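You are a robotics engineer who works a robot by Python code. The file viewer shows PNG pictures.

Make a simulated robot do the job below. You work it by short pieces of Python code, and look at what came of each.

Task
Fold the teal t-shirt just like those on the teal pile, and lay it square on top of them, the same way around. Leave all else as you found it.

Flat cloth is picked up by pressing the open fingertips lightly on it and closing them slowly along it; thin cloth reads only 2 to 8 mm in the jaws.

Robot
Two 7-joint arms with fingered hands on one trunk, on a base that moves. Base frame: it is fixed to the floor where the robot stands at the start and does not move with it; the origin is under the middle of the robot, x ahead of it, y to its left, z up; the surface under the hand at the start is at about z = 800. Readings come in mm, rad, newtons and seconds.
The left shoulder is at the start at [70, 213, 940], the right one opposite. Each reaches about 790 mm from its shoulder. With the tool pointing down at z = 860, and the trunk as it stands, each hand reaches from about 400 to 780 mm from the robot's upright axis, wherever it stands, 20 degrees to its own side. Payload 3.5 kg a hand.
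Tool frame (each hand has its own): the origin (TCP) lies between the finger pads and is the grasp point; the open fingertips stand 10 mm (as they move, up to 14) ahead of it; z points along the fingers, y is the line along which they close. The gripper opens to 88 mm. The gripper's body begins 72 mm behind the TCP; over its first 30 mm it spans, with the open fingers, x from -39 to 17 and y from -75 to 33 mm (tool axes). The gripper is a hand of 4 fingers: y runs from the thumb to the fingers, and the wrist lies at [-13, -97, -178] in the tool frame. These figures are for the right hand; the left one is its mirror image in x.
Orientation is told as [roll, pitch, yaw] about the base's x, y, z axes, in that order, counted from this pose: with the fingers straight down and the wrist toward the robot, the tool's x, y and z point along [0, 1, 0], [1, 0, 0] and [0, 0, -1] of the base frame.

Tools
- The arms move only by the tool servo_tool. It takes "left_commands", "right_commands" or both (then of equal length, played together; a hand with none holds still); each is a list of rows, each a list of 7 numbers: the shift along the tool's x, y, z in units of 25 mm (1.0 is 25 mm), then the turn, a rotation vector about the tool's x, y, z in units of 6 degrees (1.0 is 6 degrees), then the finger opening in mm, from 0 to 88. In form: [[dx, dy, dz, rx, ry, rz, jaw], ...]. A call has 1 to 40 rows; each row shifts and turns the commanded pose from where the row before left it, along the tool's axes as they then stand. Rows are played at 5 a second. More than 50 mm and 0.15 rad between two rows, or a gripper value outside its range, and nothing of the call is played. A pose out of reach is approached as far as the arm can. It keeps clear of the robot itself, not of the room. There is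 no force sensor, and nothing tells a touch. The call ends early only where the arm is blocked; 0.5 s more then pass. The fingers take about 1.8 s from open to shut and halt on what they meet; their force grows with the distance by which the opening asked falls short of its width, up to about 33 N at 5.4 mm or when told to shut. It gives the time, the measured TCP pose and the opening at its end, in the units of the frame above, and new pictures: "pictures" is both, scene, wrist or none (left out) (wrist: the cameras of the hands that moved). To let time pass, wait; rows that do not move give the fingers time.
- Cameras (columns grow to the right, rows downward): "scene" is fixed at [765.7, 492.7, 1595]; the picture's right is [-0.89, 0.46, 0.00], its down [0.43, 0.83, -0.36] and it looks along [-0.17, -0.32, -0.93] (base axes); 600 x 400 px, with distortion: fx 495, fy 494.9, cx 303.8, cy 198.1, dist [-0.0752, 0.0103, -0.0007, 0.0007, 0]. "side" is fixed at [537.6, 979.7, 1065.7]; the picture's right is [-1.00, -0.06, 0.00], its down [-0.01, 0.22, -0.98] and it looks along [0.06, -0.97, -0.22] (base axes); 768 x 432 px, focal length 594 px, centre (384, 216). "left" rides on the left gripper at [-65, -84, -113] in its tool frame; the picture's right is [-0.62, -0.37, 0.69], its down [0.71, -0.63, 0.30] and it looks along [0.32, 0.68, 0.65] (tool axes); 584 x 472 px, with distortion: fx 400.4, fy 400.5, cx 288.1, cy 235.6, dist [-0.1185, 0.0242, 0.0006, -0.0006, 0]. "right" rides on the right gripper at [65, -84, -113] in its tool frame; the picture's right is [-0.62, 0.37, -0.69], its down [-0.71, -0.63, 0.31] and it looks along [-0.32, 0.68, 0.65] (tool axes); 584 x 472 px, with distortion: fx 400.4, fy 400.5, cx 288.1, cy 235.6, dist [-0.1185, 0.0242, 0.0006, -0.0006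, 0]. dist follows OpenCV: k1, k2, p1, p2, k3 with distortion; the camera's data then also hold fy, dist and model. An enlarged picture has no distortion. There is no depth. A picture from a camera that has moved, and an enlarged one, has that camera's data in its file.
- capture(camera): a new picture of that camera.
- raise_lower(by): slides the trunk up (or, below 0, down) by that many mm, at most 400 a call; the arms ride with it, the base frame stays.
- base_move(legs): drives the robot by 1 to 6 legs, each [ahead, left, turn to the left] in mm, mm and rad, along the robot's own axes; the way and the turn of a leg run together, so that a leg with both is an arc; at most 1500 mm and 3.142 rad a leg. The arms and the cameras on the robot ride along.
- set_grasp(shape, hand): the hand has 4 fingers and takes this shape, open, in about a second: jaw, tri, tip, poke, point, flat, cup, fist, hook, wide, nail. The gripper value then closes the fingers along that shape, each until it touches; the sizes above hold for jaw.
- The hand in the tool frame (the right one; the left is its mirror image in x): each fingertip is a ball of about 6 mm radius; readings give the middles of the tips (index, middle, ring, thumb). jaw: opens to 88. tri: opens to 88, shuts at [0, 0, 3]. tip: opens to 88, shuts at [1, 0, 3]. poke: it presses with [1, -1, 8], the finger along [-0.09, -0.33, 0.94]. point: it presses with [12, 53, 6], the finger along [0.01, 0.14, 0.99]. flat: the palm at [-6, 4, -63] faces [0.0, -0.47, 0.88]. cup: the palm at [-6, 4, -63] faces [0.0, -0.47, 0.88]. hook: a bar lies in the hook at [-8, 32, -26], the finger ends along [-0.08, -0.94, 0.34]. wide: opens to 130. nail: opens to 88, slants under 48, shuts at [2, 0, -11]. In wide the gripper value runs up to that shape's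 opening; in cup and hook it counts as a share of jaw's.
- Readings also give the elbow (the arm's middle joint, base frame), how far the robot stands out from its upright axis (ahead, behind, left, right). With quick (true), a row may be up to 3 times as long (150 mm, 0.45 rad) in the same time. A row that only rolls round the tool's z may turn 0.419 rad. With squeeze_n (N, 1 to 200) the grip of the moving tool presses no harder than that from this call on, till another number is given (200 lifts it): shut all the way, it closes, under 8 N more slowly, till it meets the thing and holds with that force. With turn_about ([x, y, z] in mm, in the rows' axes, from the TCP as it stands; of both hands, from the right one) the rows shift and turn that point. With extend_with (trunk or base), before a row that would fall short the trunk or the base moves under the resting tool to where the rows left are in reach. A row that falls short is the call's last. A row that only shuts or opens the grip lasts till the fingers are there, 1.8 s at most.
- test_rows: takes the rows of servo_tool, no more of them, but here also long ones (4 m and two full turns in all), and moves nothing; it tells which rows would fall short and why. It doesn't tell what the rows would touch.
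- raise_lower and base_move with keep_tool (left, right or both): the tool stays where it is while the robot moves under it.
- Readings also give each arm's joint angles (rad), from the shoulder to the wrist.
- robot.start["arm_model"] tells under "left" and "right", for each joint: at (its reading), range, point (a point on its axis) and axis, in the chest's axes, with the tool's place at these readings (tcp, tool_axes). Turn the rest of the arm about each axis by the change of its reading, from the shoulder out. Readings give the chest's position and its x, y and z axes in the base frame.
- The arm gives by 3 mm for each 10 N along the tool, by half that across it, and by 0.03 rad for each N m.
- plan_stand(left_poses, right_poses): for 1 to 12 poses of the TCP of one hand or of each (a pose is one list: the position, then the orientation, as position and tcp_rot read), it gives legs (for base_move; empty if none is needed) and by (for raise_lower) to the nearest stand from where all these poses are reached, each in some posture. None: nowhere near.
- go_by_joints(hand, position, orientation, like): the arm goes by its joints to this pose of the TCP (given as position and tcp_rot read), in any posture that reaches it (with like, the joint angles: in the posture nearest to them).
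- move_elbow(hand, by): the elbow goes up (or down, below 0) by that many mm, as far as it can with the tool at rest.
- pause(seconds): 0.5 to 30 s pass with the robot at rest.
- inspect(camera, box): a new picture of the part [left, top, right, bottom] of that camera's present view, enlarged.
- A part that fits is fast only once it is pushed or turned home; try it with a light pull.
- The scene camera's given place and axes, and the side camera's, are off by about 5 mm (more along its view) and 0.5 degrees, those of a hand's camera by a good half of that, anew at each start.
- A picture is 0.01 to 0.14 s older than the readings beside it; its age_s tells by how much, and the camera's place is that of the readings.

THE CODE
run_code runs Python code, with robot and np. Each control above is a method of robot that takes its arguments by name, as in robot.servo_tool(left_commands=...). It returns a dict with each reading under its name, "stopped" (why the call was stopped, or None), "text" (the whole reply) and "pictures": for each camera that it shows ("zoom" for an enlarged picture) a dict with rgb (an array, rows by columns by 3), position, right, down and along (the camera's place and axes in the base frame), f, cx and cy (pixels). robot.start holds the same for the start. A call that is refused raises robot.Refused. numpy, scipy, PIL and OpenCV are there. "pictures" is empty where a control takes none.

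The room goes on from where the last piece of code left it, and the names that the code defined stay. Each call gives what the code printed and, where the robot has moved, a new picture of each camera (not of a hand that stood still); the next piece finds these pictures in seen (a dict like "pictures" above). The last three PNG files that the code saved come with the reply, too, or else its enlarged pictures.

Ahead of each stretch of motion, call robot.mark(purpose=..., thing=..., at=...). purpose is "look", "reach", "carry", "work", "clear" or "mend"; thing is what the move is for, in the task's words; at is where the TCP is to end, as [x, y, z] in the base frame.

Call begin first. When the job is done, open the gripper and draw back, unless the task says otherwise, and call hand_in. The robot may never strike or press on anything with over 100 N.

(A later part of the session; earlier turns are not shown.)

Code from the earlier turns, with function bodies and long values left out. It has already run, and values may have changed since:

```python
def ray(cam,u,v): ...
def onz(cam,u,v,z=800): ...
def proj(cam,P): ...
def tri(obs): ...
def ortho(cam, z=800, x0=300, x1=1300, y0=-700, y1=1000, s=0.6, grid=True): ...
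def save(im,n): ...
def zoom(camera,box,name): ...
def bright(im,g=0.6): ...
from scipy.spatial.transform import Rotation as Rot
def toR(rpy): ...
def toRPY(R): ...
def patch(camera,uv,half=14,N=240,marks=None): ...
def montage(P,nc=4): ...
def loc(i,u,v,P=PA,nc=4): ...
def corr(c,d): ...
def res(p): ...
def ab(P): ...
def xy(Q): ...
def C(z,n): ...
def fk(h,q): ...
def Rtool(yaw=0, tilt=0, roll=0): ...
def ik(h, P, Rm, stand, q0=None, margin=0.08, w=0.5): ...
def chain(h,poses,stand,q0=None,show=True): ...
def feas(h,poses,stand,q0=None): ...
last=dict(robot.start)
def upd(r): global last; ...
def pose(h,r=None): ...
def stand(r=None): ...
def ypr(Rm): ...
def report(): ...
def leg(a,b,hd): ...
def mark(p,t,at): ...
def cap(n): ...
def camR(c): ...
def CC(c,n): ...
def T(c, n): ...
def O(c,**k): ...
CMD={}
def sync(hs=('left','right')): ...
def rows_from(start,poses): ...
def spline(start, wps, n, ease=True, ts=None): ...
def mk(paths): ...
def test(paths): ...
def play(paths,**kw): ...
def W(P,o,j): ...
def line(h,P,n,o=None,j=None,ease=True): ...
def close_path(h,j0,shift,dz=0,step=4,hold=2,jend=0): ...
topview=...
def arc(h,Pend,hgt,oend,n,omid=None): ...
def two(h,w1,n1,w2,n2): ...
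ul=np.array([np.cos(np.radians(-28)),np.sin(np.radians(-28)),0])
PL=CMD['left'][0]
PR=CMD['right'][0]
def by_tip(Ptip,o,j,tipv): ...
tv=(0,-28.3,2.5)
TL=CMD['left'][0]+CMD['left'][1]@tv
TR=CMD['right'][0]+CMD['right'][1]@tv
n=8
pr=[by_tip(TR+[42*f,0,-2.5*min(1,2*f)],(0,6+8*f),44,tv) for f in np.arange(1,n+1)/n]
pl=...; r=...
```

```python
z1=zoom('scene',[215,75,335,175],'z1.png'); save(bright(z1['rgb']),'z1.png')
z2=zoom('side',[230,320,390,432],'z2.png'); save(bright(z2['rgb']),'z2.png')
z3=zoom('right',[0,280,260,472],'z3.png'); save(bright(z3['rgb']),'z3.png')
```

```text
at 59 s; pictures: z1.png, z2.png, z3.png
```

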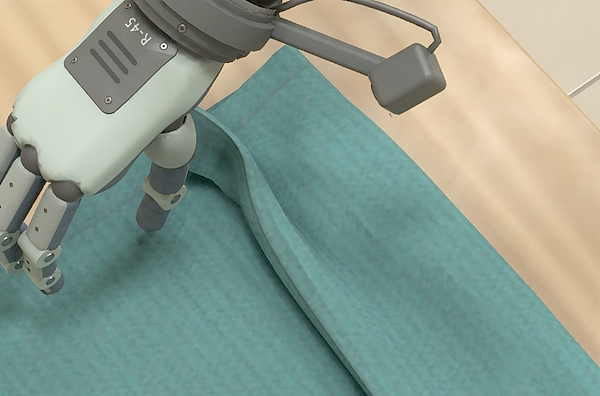

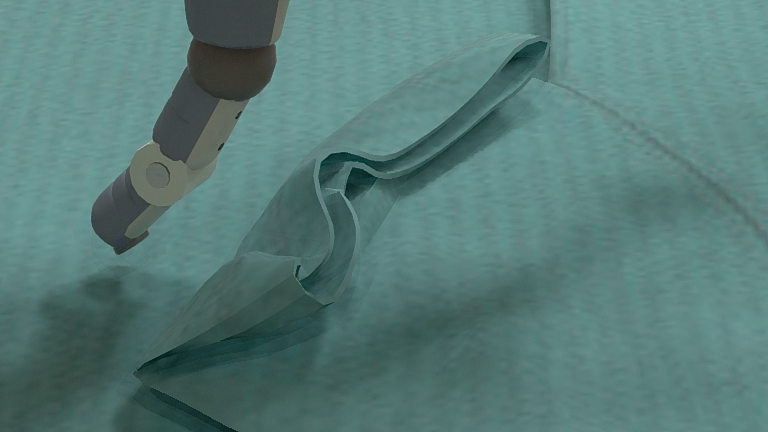

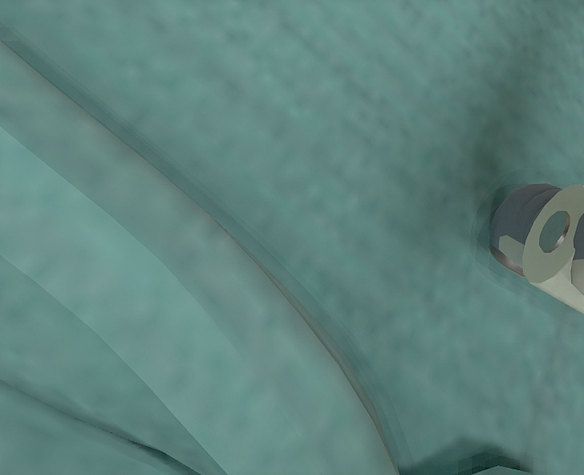

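```python
c=T(z2,'side')
for nm,uv,z in [('low corner',(547,43),818),('edge',(390,172),815),('arch',(330,155),826),('tip corner',(330,303),816),('crease top',(137,374),810),('crease mid',(245,245),812)]:
    print(nm,onz(c,*uv,z))
ul=np.array([np.cos(np.radians(-30)),np.sin(np.radians(-30)),0])
sL=np.array([680,390,0.]); sR=np.array([590,-78,0.])
hL=sL-ul*92+[0,0,850]; hR=sR-[92,0,0]+[0,0,850]
pl=spline(CMD['left'],[((770,375,872),(-22,16),44),((660,410,875),(-28,0),44),(hL,(-30,-8),44)],11)
pr=spline(CMD['right'],[((690,-75,868),(0,8),44),((570,-76,872),(0,-2),44),(hR,(0,-8),44)],11)
r=robot.test_rows(**mk({'left':pl,'right':pr})); print(r['text'].split('\n')[0])
if 'short' not in r['text']:
    mark('reach','teal t-shirt, curled cuff and hem corner',hL)
    play({'left':pl,'right':pr})
    upd(robot.set_grasp(shape='flat',hand='left')); upd(robot.set_grasp(shape='flat',hand='right'))
    print(last['text']); topview(z=812,x0=480,x1=1000,y0=-160,y1=640,s=1.3)
```

```text
low corner [671.  292.3 818. ]
edge [713.6 354.8 815. ]
arch [727.3 366.6 826. ]
tip corner [727.4 414.4 816. ]
crease top [766.2 426.7 810. ]
crease mid [746.3 379.9 812. ]
every row is in reach
left at [599.4 436.9 851.6] off [-1.   0.9  1.6] ypr [-30.2  -8.    0.2] w 42.3
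right at [496.1 -78.7 850.5] off [-1.9 -0.7  0.5] ypr [-0.2 -7.8  0.1] w 43.4
t: 63.5
left_position: [502.0, 546.1, 851.5]
left_tcp_rot: [0.003, 0.139, -0.329]
left_width: 80.5
left_shape: flat
left_fingertips: [[-10.4, 80.9, -20.8], [9.4, 89.5, -16.8], [27.1, 81.6, -19.4], [-33.6, 48.4, -39.6]]
left_joint angles: [1.765, 0.726, 0.689, 1.449, 0.33, -0.122, -1.33]
left_elbow: [225.4, 604.3, 1244.4]
right_position: [501.7, 20.5, 850.0]
right_tcp_rot: [0.001, 0.136, 0.195]
right_width: 80.6
right_shape: flat
right_fingertips: [[10.0, 79.1, -17.9], [-9.1, 84.0, -10.7], [-26.9, 79.7, -16.8], [39.5, 43.6, -37.1]]
right_joint angles: [2.037, 0.539, 0.271, 2.152, 0.339, 0.613, -0.297]
right_elbow: [428.5, -122.5, 1311.0]
trunk travel left (down, up): [-783.0, 57.0]
robot x, y, heading: [32.1, 145.2, 0.26]
stands out: [651.0, 265.0, 472.0, 429.0]
chest position: [37.7, 144.4, 1219.9]
chest axes: [[0.9655, 0.2604, -0.0035], [-0.2604, 0.9655, -0.0003], [0.0033, 0.0012, 1.0]]
at 64 s; pictures: scene, right, left, side, o1.png
```

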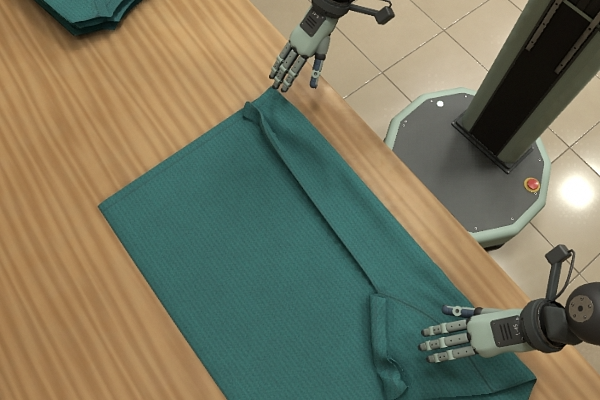

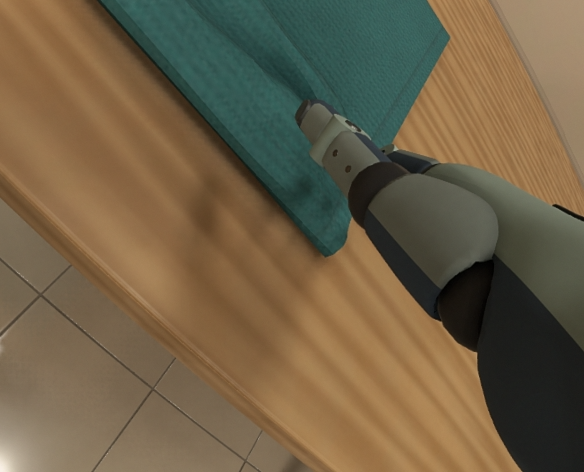

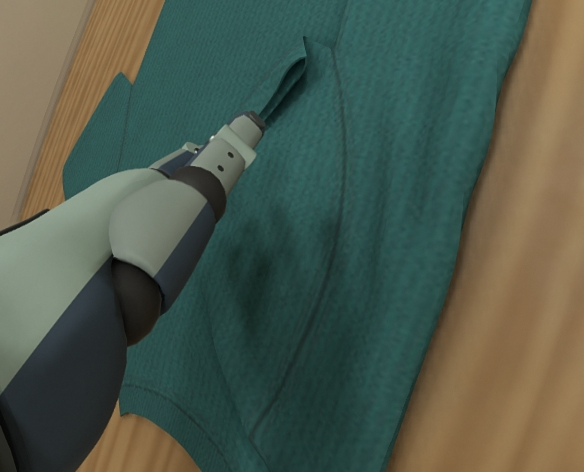

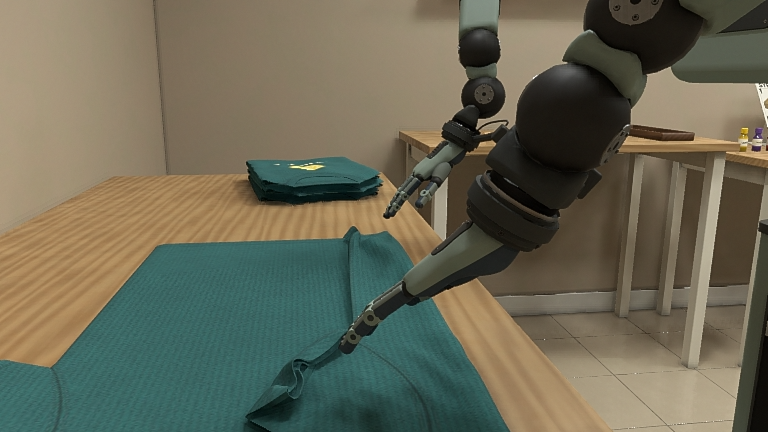

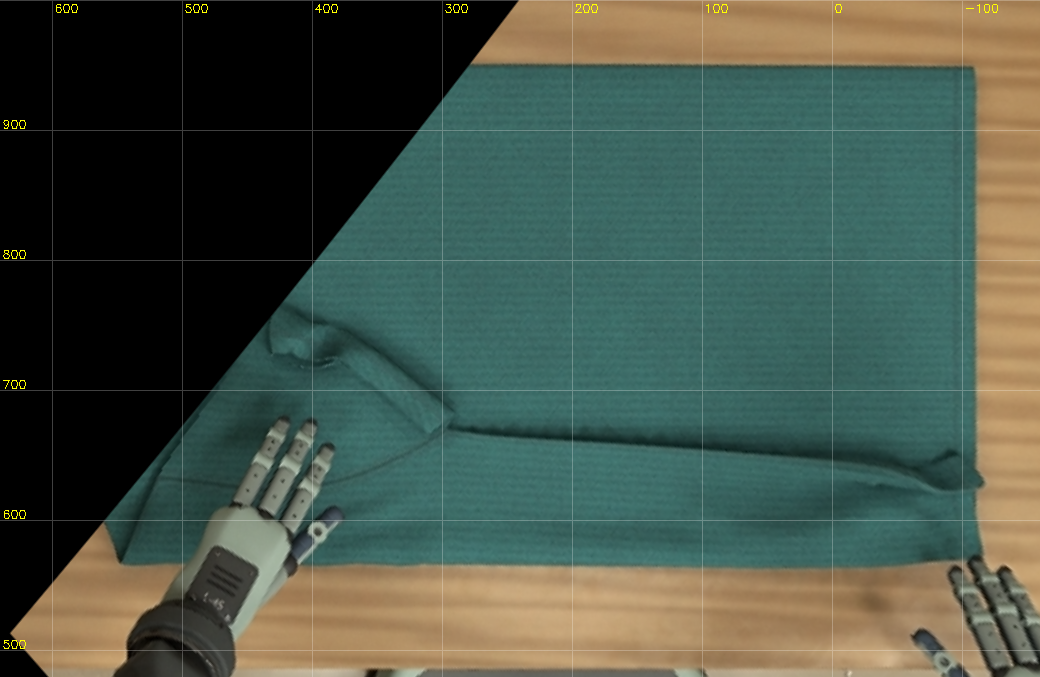

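```python
for h in('left','right'): CMD[h]=(CMD[h][0],CMD[h][1],88.)
fvL=(9.3,89.3,-16.6); fvR=(-9.3,89.3,-16.6)
def tip_path(h,tipv,wps,n,ease=True,ts=None):
    P,Rm,j=CMD[h]; s=(P+Rm@np.array(tipv),Rm,j)
    return [(Q-Rq@np.array(tipv),Rq,jj) for Q,Rq,jj in spline(s,wps,n,ease,ts)]
s0=np.array([682,379,814.5])
pl=tip_path('left',fvL,[(s0+[-4,2,6],(-30,0),88),(s0+ul*12,(-30,2),88),(s0+ul*70,(-30,2),88),(s0+ul*118+[0,0,-1],(-30,2),88)],18)
pr=tip_path('right',fvR,[((592,-82,823),(0,0),88),((606,-82,815.5),(0,2),88),((655,-82,814.5),(0,2),88),((695,-82,813.5),(0,2),88)],18)
r=robot.test_rows(**mk({'left':pl,'right':pr})); print(r['text'])
if 'short' not in r['text']:
    mark('work','teal t-shirt, smooth the near flap',pl[-1][0])
    play({'left':pl,'right':pr}); print(last['left_fingertips'], last['right_fingertips'])
    topview(z=810,x0=480,x1=1000,y0=-160,y1=640,s=1.3)
    z1=zoom('side',[150,202,540,432],'z1.png'); save(bright(z1['rgb']),'z1.png')
```

```text
every row is in reach
left fingertips at the last pose, as now bent (base frame): [[691.0, 453.0, 819.0], [705.0, 468.0, 816.0], [704.0, 488.0, 818.0], [651.0, 441.0, 837.0]]
right fingertips at the last pose, as now bent (base frame): [[683.0, 71.0, 814.0], [692.0, 54.0, 808.0], [691.0, 35.0, 814.0], [642.0, 94.0, 833.0]]
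left at [702.3 355.7 795.6] off [-0.4 -0.6  1.8] ypr [-30.1   1.8   0.3] w 80.5
right at [605.1 -73.9 794.5] off [-1.3 -1.2  0.7] ypr [-0.2  1.9 -0.1] w 80.6
[[-10.4, 80.9, -20.8], [9.4, 89.5, -16.8], [27.1, 81.6, -19.4], [-33.6, 48.4, -39.6]] [[9.5, 80.0, -20.7], [-7.9, 88.9, -17.0], [-27.1, 79.7, -16.9], [34.7, 47.2, -39.4]]
at 68 s; pictures: scene, right, left, side, o1.png, z1.png
```

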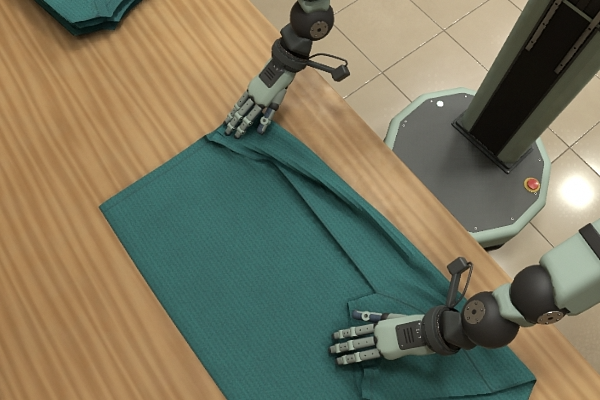

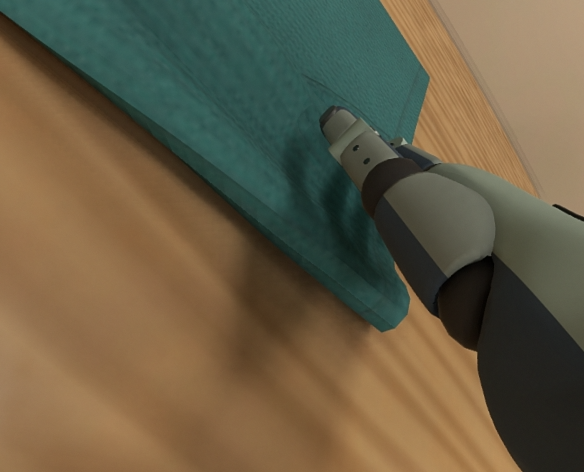

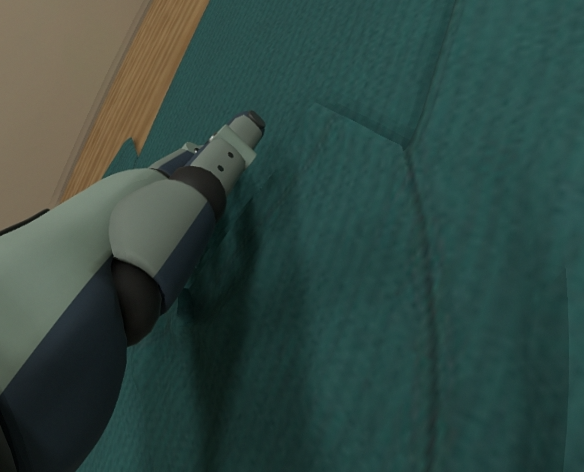

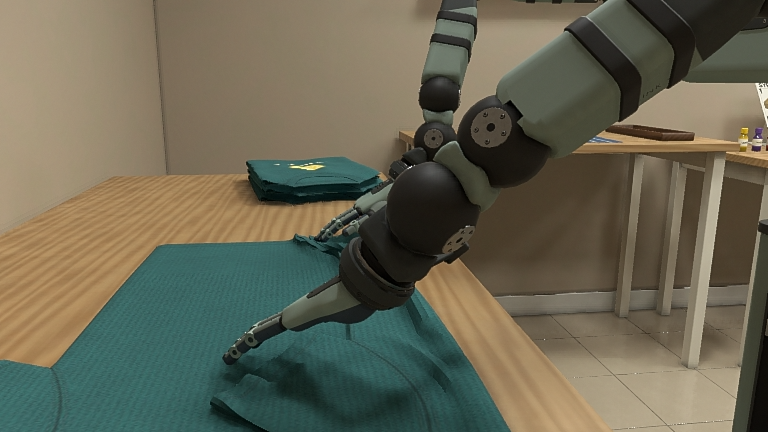

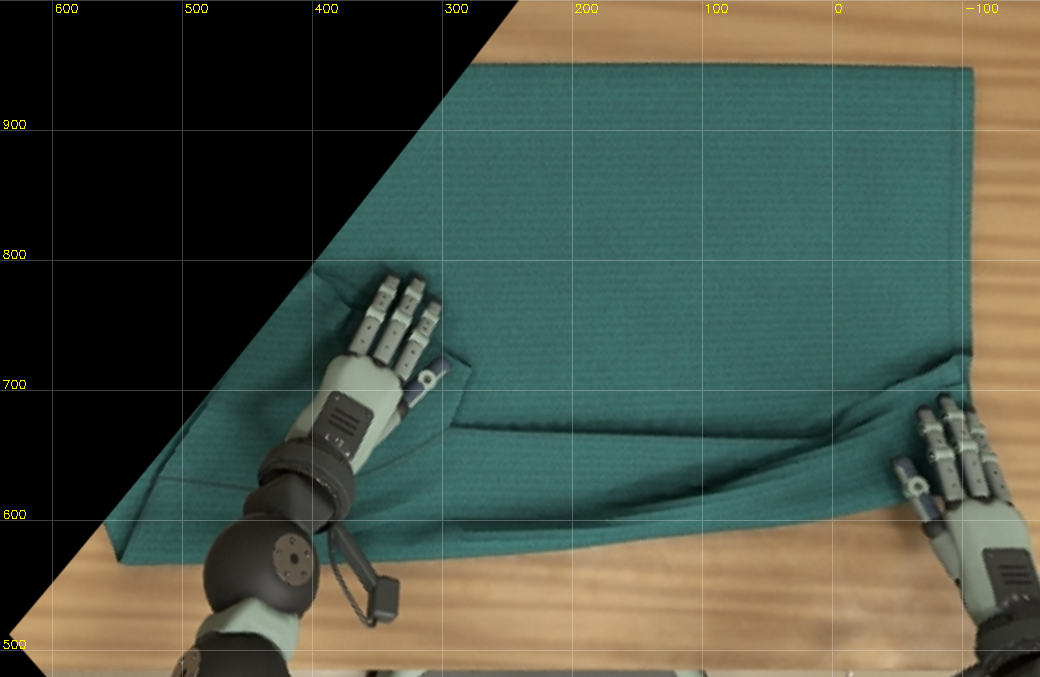

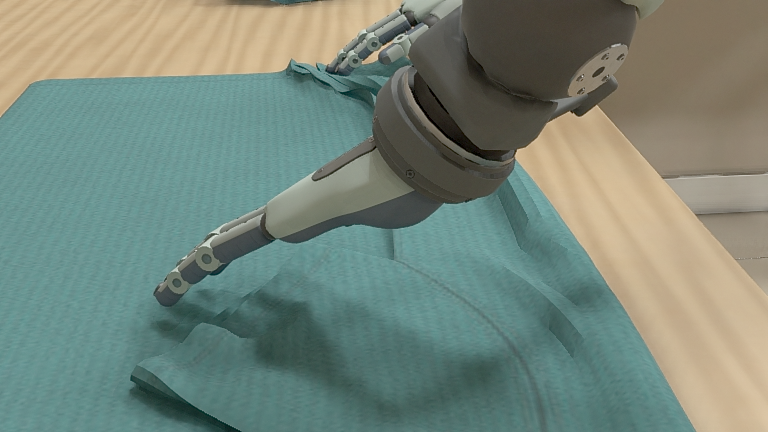

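```python
z1=zoom('scene',[185,95,335,195],'z1.png'); save(bright(z1['rgb']),'z1.png')
z2=zoom('side',[275,205,405,278],'z2.png'); save(bright(z2['rgb']),'z2.png')
z3=zoom('right',[240,50,480,350],'z3.png'); save(bright(z3['rgb']),'z3.png')
Rr=T(seen['right'],'right'); print(onz(Rr,388,331,805),onz(Rr,408,300,812),onz(Rr,200,180,805))
```

```text
[ 636.3 -127.4  805. ] [ 654.6 -128.5  812. ] [613.1 -19.2 805. ]
at 68 s; pictures: z1.png, z2.png, z3.png
```

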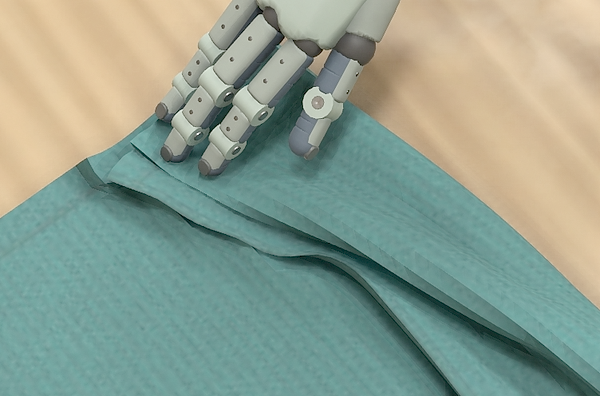

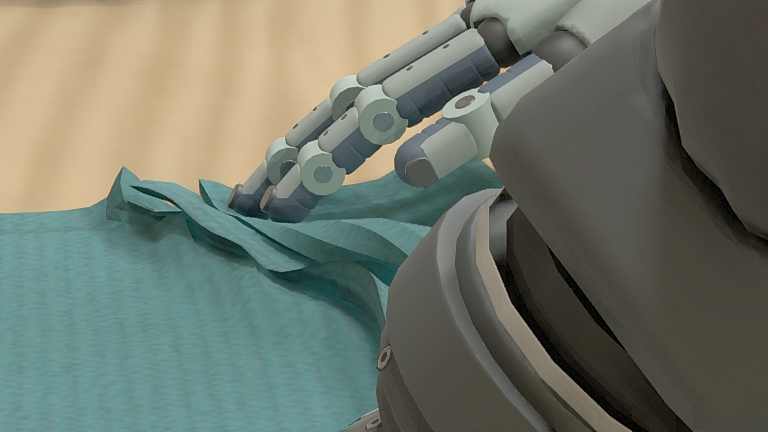

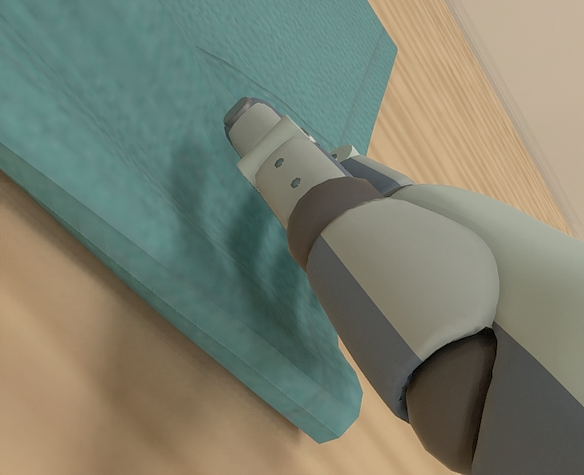

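```python
P,Rm,j=CMD['right']
pr=spline(CMD['right'],[(P+[-6,0,-1],(0,2),88),(P+[-62,0,-1],(0,2),88)],10)
mark('mend','teal t-shirt, near hem corner',pr[-1][0])
play({'right':pr}); print(last['right_fingertips'])
topview(z=810,x0=480,x1=1000,y0=-160,y1=640,s=1.3)
z1=zoom('scene',[205,75,355,175],'z1.png'); save(bright(z1['rgb']),'z1.png')
z2=zoom('side',[295,205,425,278],'z2.png'); save(bright(z2['rgb']),'z2.png')
```

```text
right at [543.3 -73.8 793.3] off [-1.  -1.1  0.5] ypr [-0.3  1.9 -0.1] w 80.6
[[9.5, 80.0, -20.7], [-8.7, 88.8, -15.6], [-27.4, 79.9, -17.4], [34.7, 47.2, -39.4]]
at 70 s; pictures: scene, right, side, o1.png, z1.png, z2.png
```

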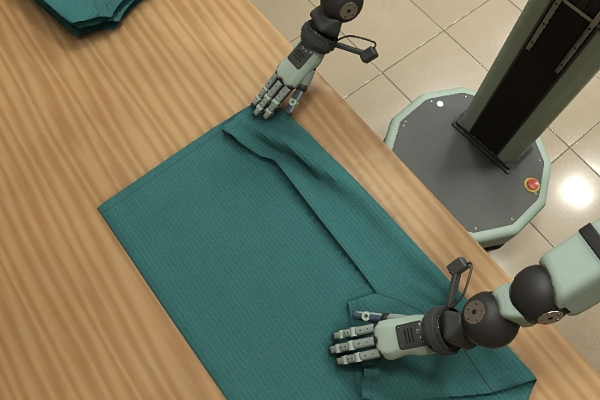

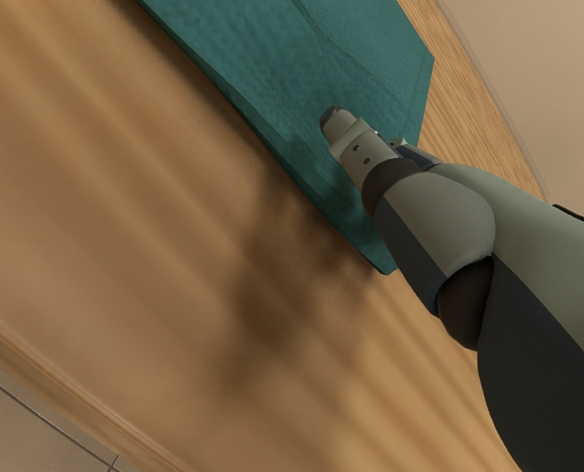

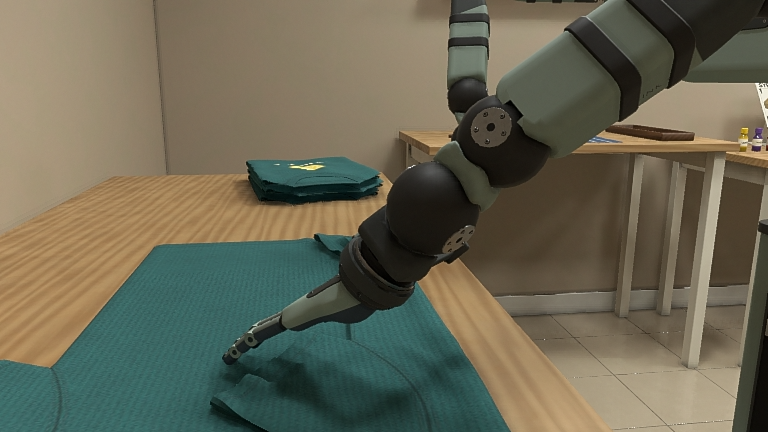

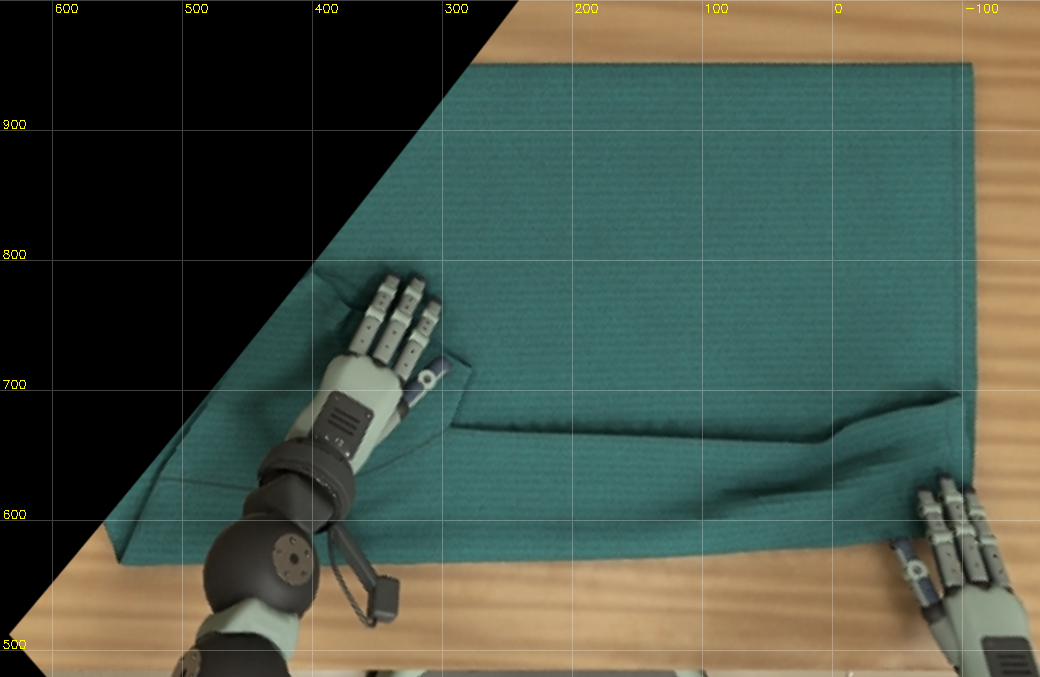

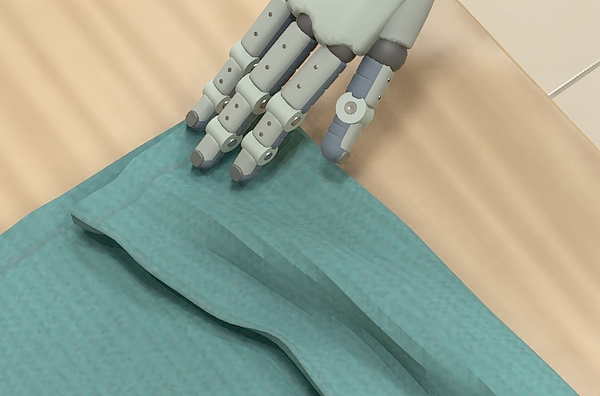

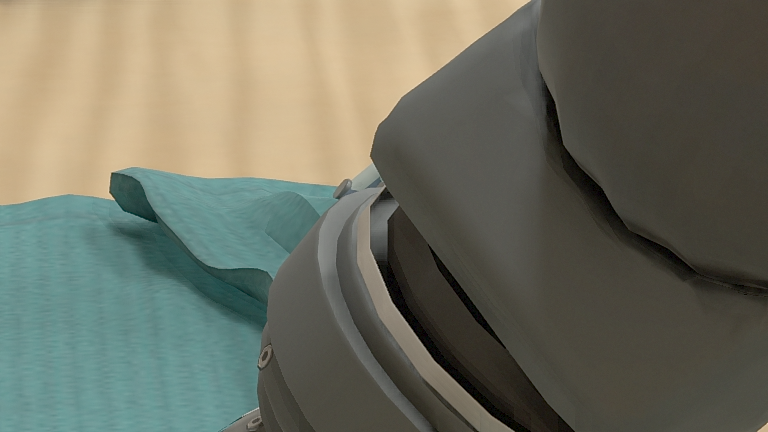

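```python
Rr=T(seen['right'],'right'); print(onz(Rr,388,273,805),onz(Rr,232,105,805),onz(Rr,137,0,805))
P,Rm,j=CMD['right']
pr=spline(CMD['right'],[(P+[-23,-3,0],(0,2),88)],5)
mark('mend','teal t-shirt, near hem corner',pr[-1][0])
play({'right':pr}); print(last['right_fingertips'])
topview(z=810,x0=480,x1=1000,y0=-160,y1=640,s=1.3)
z1=zoom('scene',[205,65,355,165],'z1.png'); save(bright(z1['rgb']),'z1.png')
```

```text
[ 600.5 -114.6  805. ] [588.8  -7.2 805. ] [585.6  42.5 805. ]
right at [521.3 -76.5 795.3] off [ 0.  -0.8  2.5] ypr [-0.3  1.9 -0.1] w 80.6
[[9.5, 80.0, -20.7], [-8.7, 88.8, -15.6], [-27.4, 79.9, -17.4], [34.7, 47.2, -39.4]]
at 71 s; pictures: scene, right, side, o1.png, z1.png
```

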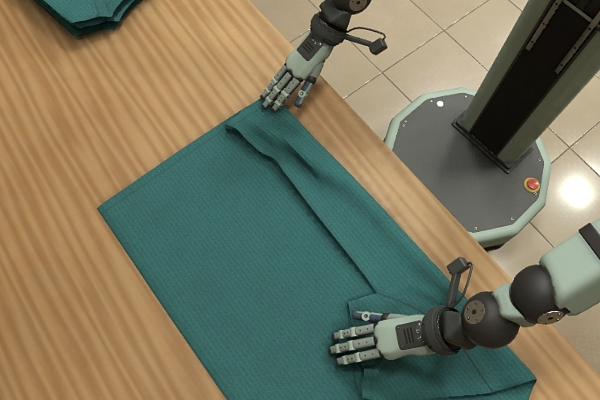

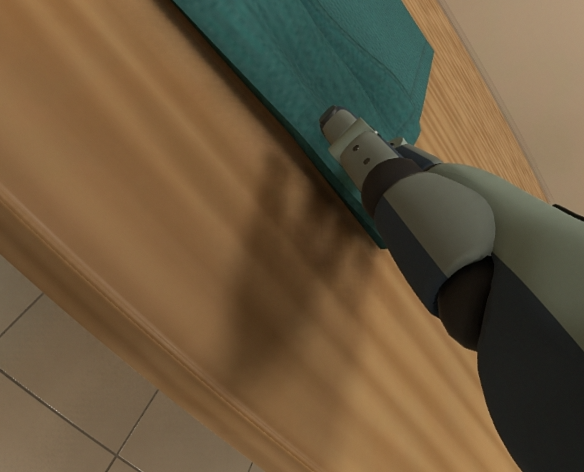

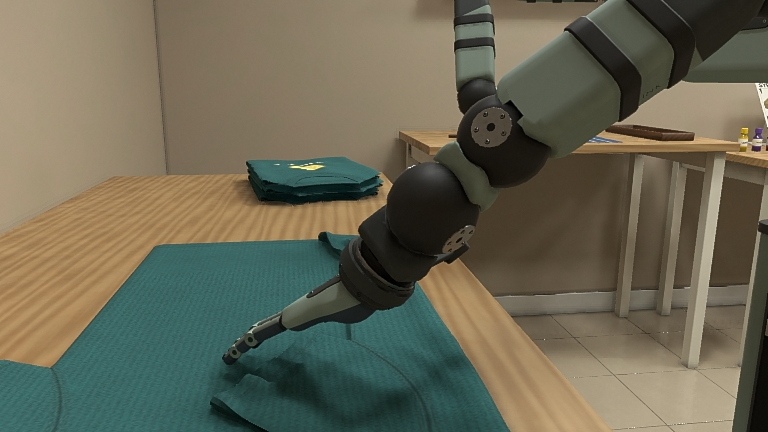

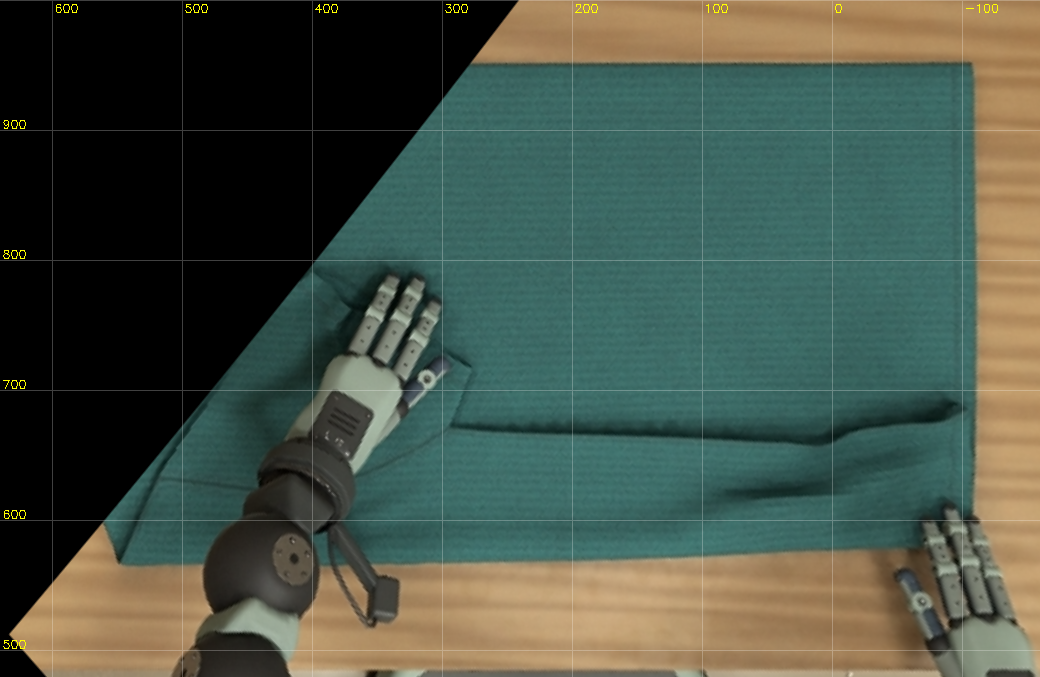

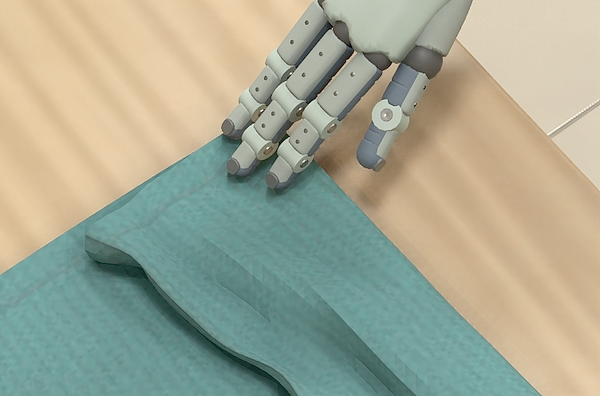

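```python
Rr=T(seen['right'],'right'); print(onz(Rr,382,247,803),onz(Rr,285,120,803),onz(Rr,173,0,803))
P,Rm,j=CMD['right']
pr=spline(CMD['right'],[(P+[-3,0,-2],(0,2),88),(P+[-24,-2,-2],(0,2),88)],6)
mark('mend','teal t-shirt, near hem corner',pr[-1][0])
play({'right':pr}); print(last['right_fingertips'])
topview(z=808,x0=480,x1=1000,y0=-160,y1=640,s=1.3)
z1=zoom('scene',[205,65,355,165],'z1.png'); save(bright(z1['rgb']),'z1.png')
```

```text
[ 593.1 -112.2  803. ] [594.3 -30.7 803. ] [585.1  36.4 803. ]
right at [495.  -78.4 791.2] off [-2.3 -0.7  0.4] ypr [-0.3  1.9 -0.1] w 80.6
[[9.5, 80.0, -20.7], [-9.7, 89.6, -17.4], [-27.3, 77.1, -14.1], [34.7, 47.2, -39.4]]
at 73 s; pictures: scene, right, side, o1.png, z1.png
```

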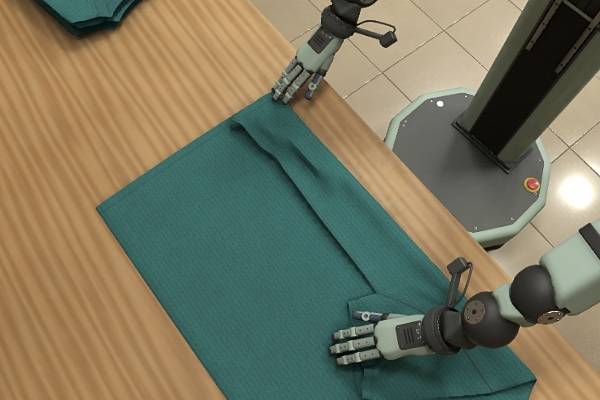

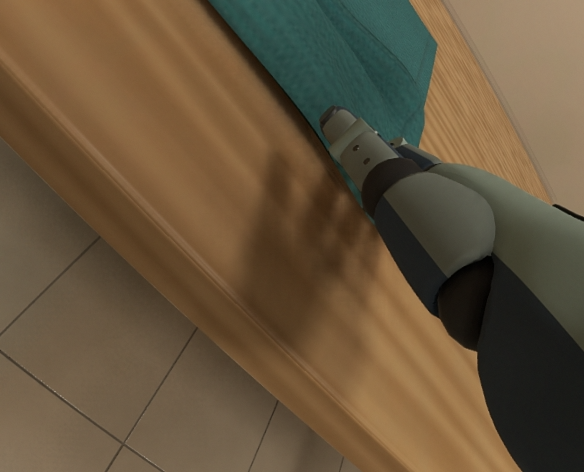

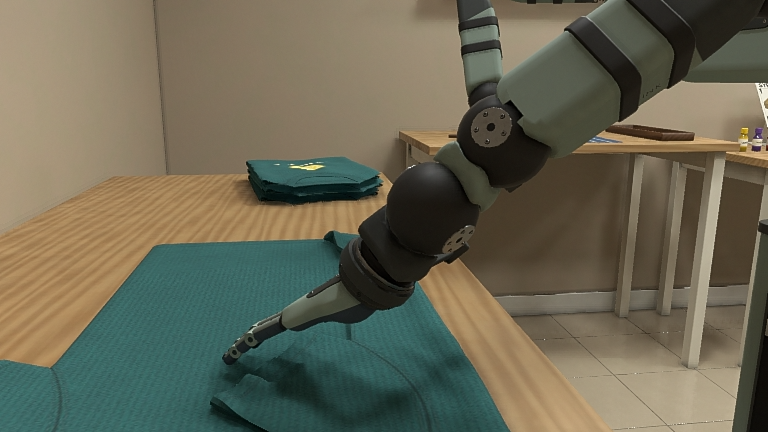

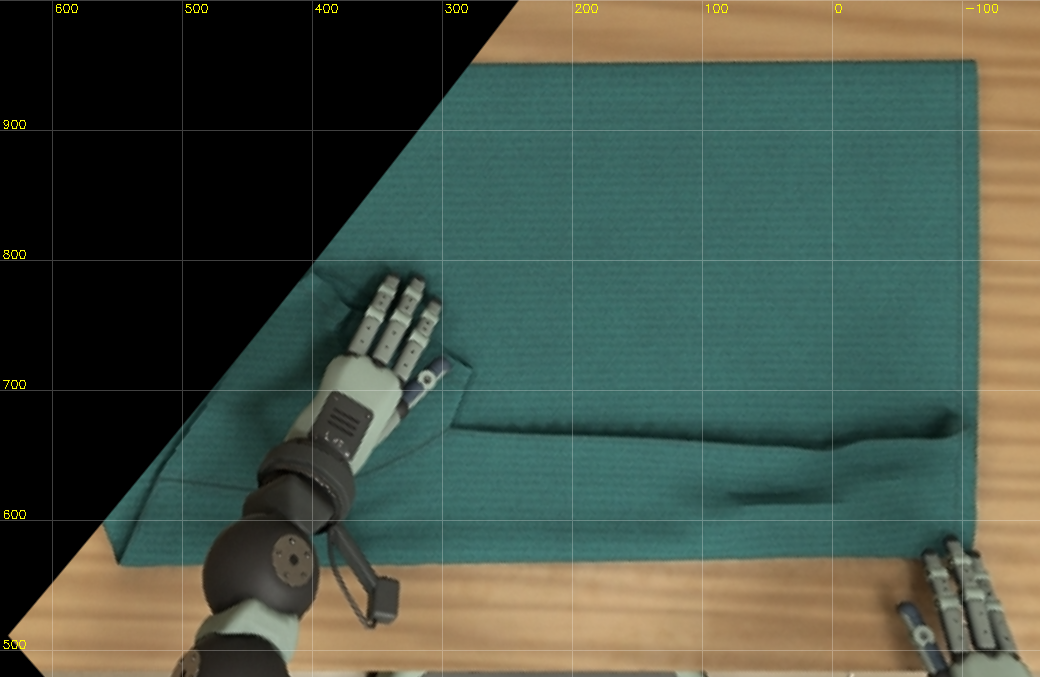

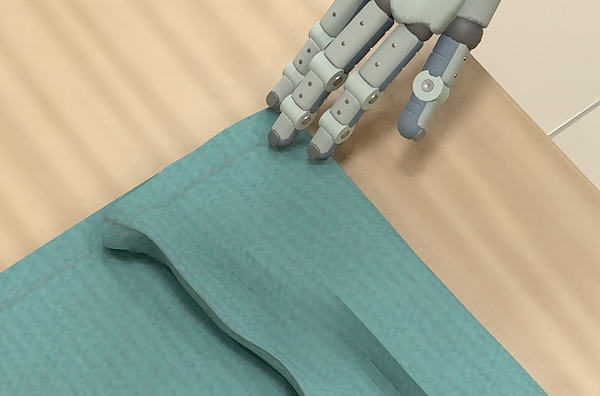

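```python
ql=np.array(last['left_joint angles']); qr=np.array(last['right_joint angles'])
Lg=[((900,390,870),(-30,0)),((1024,384,807),(-32,1))]
Lf=[((930,395,900),(-15,5)),((843,398,908),(0,8)),((760,398,870),(15,10)),((684,398,832),(28,10))]
Ls=[((640,390,826),(28,-5)),((590,360,826),(28,-5))]
Rg=[((800,-72,870),(0,0)),((919,-72,807),(0,1))]
Rf=[((845,-72,860),(0,8)),((788,-72,826),(0,15))]
Rs=[((750,-72,830),(0,-5)),((690,-72,830),(0,-5))]
for s in [(345,135,-4,1220),(320,135,-8,1220),(300,150,-12,1220),(330,135,-8,1220),(330,90,-8,1220),(345,135,-8,1270)]:
    print(s,'L %.0f %.0f %.0f'%(feas('left',Lg,s,ql),feas('left',Lg+Lf,s,ql),feas('left',Lg+Lf+Ls,s,ql)),'R %.0f %.0f %.0f'%(feas('right',Rg,s,qr),feas('right',Rg+Rf,s,qr),feas('right',Rg+Rf+Rs,s,qr)))
```

```text
(345, 135, -4, 1220) L 0 0 22 R 0 0 0
(320, 135, -8, 1220) L 0 0 18 R 0 0 0
(300, 150, -12, 1220) L 3 214 246 R 0 0 0
(330, 135, -8, 1220) L 0 0 22 R 0 0 0
(330, 90, -8, 1220) L 0 242 257 R 0 0 0
(345, 135, -8, 1270) L 0 0 0 R 0 0 0
at 73 s; pictures: none, as the robot has not moved
```

```python
def rel(P,yaw,s_to,s_now=None):
    # pose that rides to (P,yaw) when the base goes from s_now to s_to
    s_now=s_now or stand(); dh=s_now[2]-s_to[2]
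    Q=Rot.from_euler('z',dh,degrees=True).as_matrix()@(np.array(P,float)-[s_to[0],s_to[1],0])+[s_now[0],s_now[1],0]
    return Q,yaw+dh
def drive(a,b,hd,**k):
    upd(robot.base_move(legs=[leg(a,b,hd)],**k)); sync(); report()
s2=(335,135,-6)
QL,yL=rel((1000,392,885),-32,s2); QR,yR=rel((900,-72,885),0,s2); print(QL,yL,QR,yR)
pl=spline(CMD['left'],[(CMD['left'][0]+[-3,8,45],(-29,2),88),(QL,(yL,1),88)],9)
pr=spline(CMD['right'],[(CMD['right'][0]+[5,3,45],(1,2),88),(QR,(yR,1),88)],9)
r=robot.test_rows(**mk({'left':pl,'right':pr})); print(r['text'].split('\n')[0])
if 'short' not in r['text']:
    mark('reach','teal t-shirt, far cuff and hem corner',(1018,386,810))
    play({'left':pl,'right':pr})
    upd(robot.set_grasp(shape='jaw',hand='left')); upd(robot.set_grasp(shape='jaw',hand='right'))
    drive(*s2); print(last['left_fingertips'], last['right_fingertips'])
    topview(z=806,x0=480,x1=1100,y0=-160,y1=640,s=1.2)
```

```text
[675.9 500.2 885. ] -22.242199847249985 [655.9  26.  885. ] 9.757800152750017
every row is in reach
left at [673.3 499.7 886.6] off [-2.6 -0.5  1.6] ypr [-22.1   1.2  -0. ] w 80.5
right at [654.4  25.1 884.2] off [-1.6 -0.9 -0.8] ypr [ 9.5  1.  -0.2] w 80.6
stand [ 333.   134.5   -5.9 1220.9] t 80.3
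left [995.  391.2 887.6] [-31.8   1.1  -0.2] w 81.6 q [1.71, 0.72, 0.72, 1.12, 0.2, -0.29, -1.29]
right [894.6 -73.1 884. ] [-0.1  1.  -0.1] w 81.8 q [1.94, 0.26, 0.47, 1.63, 0.34, 0.33, -0.34]
[[-5.0, 48.8, 2.0], [9.5, 50.1, 3.7], [23.0, 50.7, 0.4], [-0.7, -49.6, 0.3]] [[5.2, 48.2, 1.9], [-8.9, 50.3, 3.0], [-23.4, 50.9, -0.3], [0.3, -49.7, 1.2]]
at 80 s; pictures: scene, right, left, side, o1.png
```

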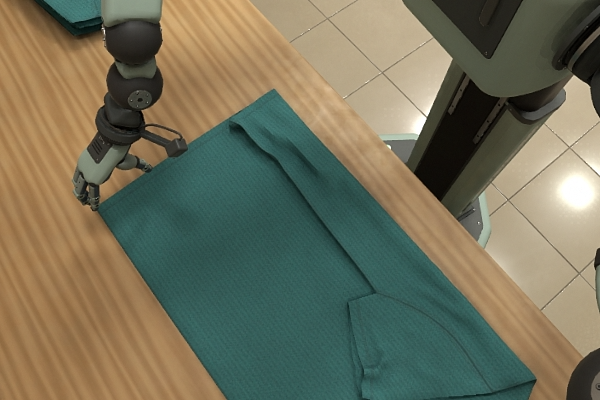

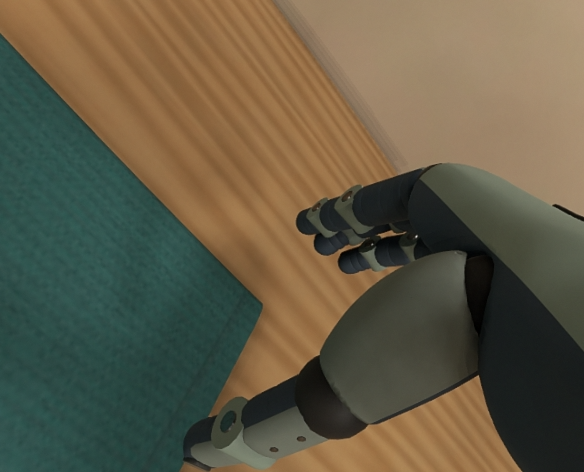

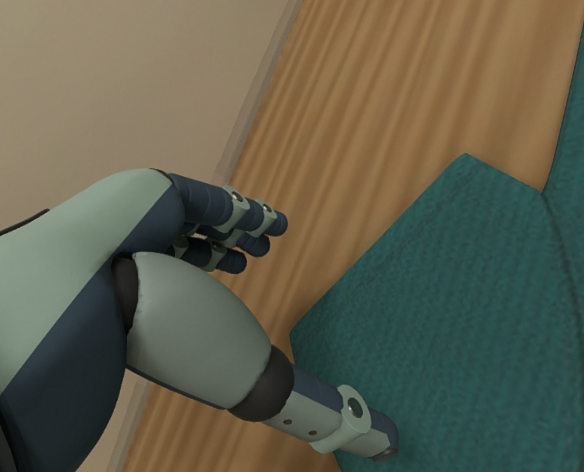

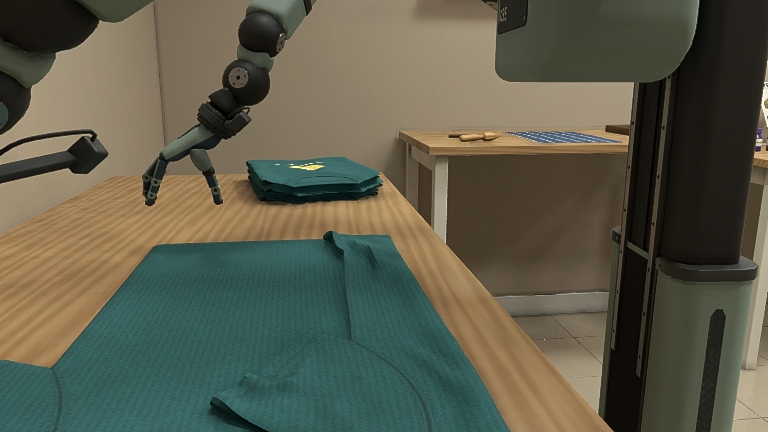

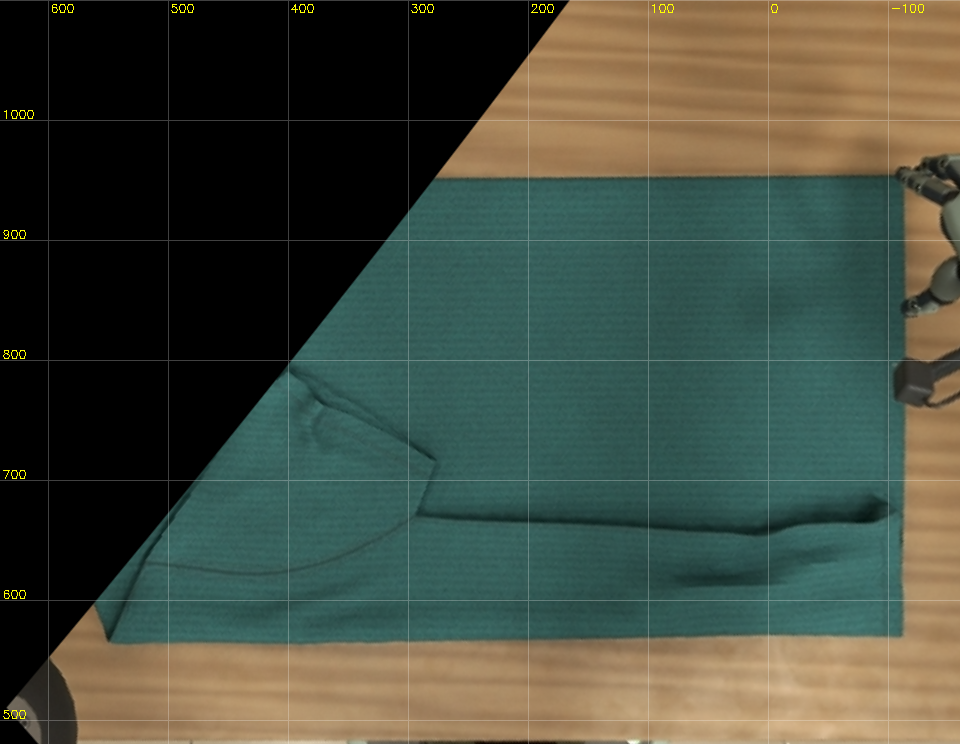

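```python
L=T(seen['left'],'left'); Rr=T(seen['right'],'right')
tp=onz(L,290,334,803); cl=onz(L,465,153,803); print(tp,cl,onz(L,543,192,803),onz(L,583,20,803)); hc=onz(Rr,263,305,803); print(hc,onz(Rr,0,36,803))
cd2=(cl-tp)[:2]; cd2/=np.linalg.norm(cd2); cn2=np.array([cd2[1],-cd2[0]]); print(cd2,cn2)
gL2=tp[:2]+55*cd2+(8+28)*cn2; yL2=np.degrees(np.arctan2(-cn2[1],-cn2[0])); gR2=np.array([hc[0]-7-28,hc[1]+37]); print(gL2,yL2,gR2)
for h in('left','right'): CMD[h]=(CMD[h][0],CMD[h][1],88.)
def approach(h,g,o,j,n=7,z=822):
    p=spline(CMD[h],[((*g,z),o,88)],n)
    return [(P,Rm,j) for P,Rm,_ in p]
pl=approach('left',gL2,(yL2,1.5),44); pr=approach('right',gR2,(0,1.5),44)
r=robot.test_rows(**mk({'left':pl+[W((*gL2,806),(yL2,1.5),44)],'right':pr+[W((*gR2,806),(0,1.5),44)]})); print(r['text'].split('\n')[0])
if 'short' not in r['text']:
    play({'left':pl,'right':pr},squeeze_n=14); print(last['left_fingertips'], last['right_fingertips'])
```

```text
[1081.9  419.7  803. ] [998.6 285.1 803. ] [952.4 304.8 803. ] [952.3 205.5 803. ]
[ 954.4 -111.9  803. ] [951.1  96.5 803. ]
[-0.5 -0.9] [-0.9  0.5]
[1022.3  391.9] -31.75163760882303 [919.4 -74.9]
every row is in reach
left at [1022.2  391.2  821.2] off [-0.1 -0.7 -0.8] ypr [-31.8   1.7   0.3] w 43.9
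right at [920.  -76.4 822.3] off [ 0.7 -1.6  0.3] ypr [-0.1  1.6 -0.2] w 43.3
[[-5.2, 28.0, 4.8], [8.8, 28.0, 2.9], [22.9, 27.8, 0.4], [-0.2, -28.3, 2.8]] [[4.6, 27.7, 3.9], [-9.3, 28.0, 3.1], [-22.7, 28.6, 0.4], [-0.1, -27.6, 1.9]]
at 85 s; pictures: scene, right, left, side
```

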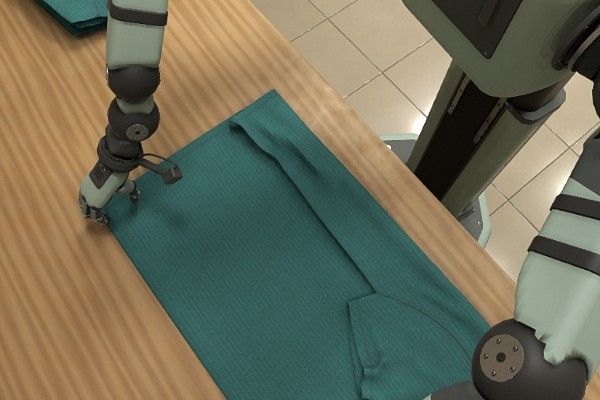

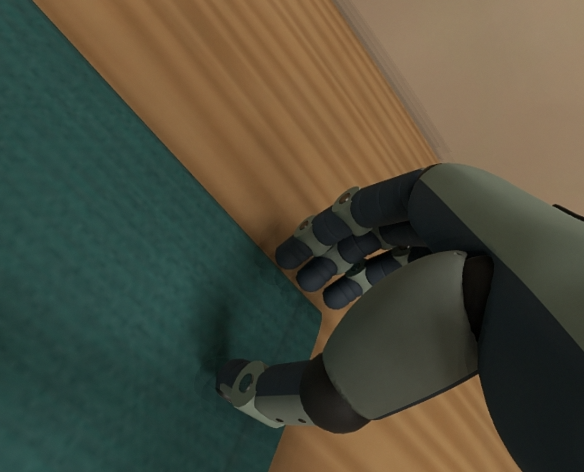

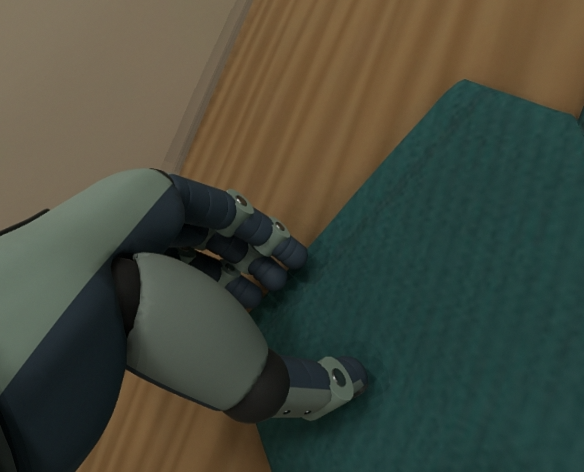

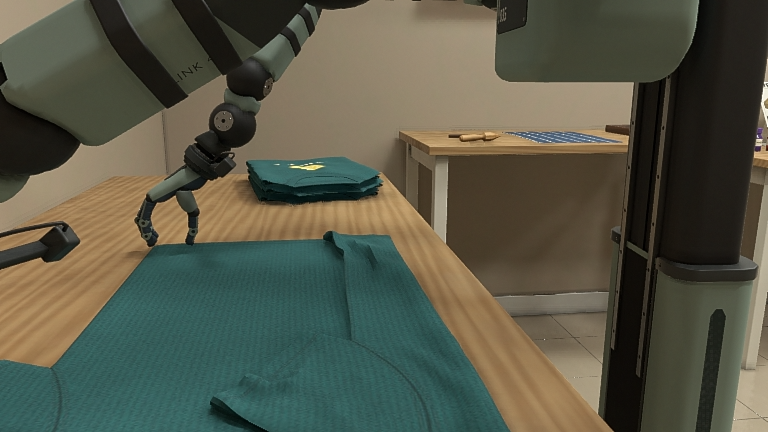

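```python
mark('reach','teal t-shirt, far cuff and hem corner',(*gL2,808))
paths={}
for h,g,o,z in(('left',gL2,(yL2,1.5),808),('right',gR2+[-1,1],(0,1.5),807.5)):
    d=line(h,(*g,z),4,o); sv=CMD[h]; CMD[h]=d[-1]; paths[h]=d+[d[-1]]+close_path(h,44,-12,0,hold=1); CMD[h]=sv
play(paths,squeeze_n=14); print(last['left_fingertips'], last['right_fingertips'])
z1=zoom('left',[180,190,420,420],'z1.png'); z2=zoom('right',[160,190,400,420],'z1.png'); save(bright(np.hstack([z1['rgb'],z2['rgb']])),'z1.png')
```

```text
left at [1013.2  395.8  810.8] off [ 1.1 -2.4  3.1] ypr [-32.    1.9   0.2] w 7.9
right at [907.4 -75.6 809. ] off [ 1.1 -1.8  1.8] ypr [-0.2  1.8 -0.1] w 9.0
[[-5.3, 10.2, 3.1], [9.4, 8.6, 1.6], [23.0, 5.2, 1.0], [-0.6, -4.7, 0.0]] [[4.4, 9.9, 2.9], [-8.4, 10.1, 1.9], [-23.1, 5.2, 0.6], [1.9, -3.5, -0.2]]
at 89 s; pictures: scene, right, left, side, z1.png
```

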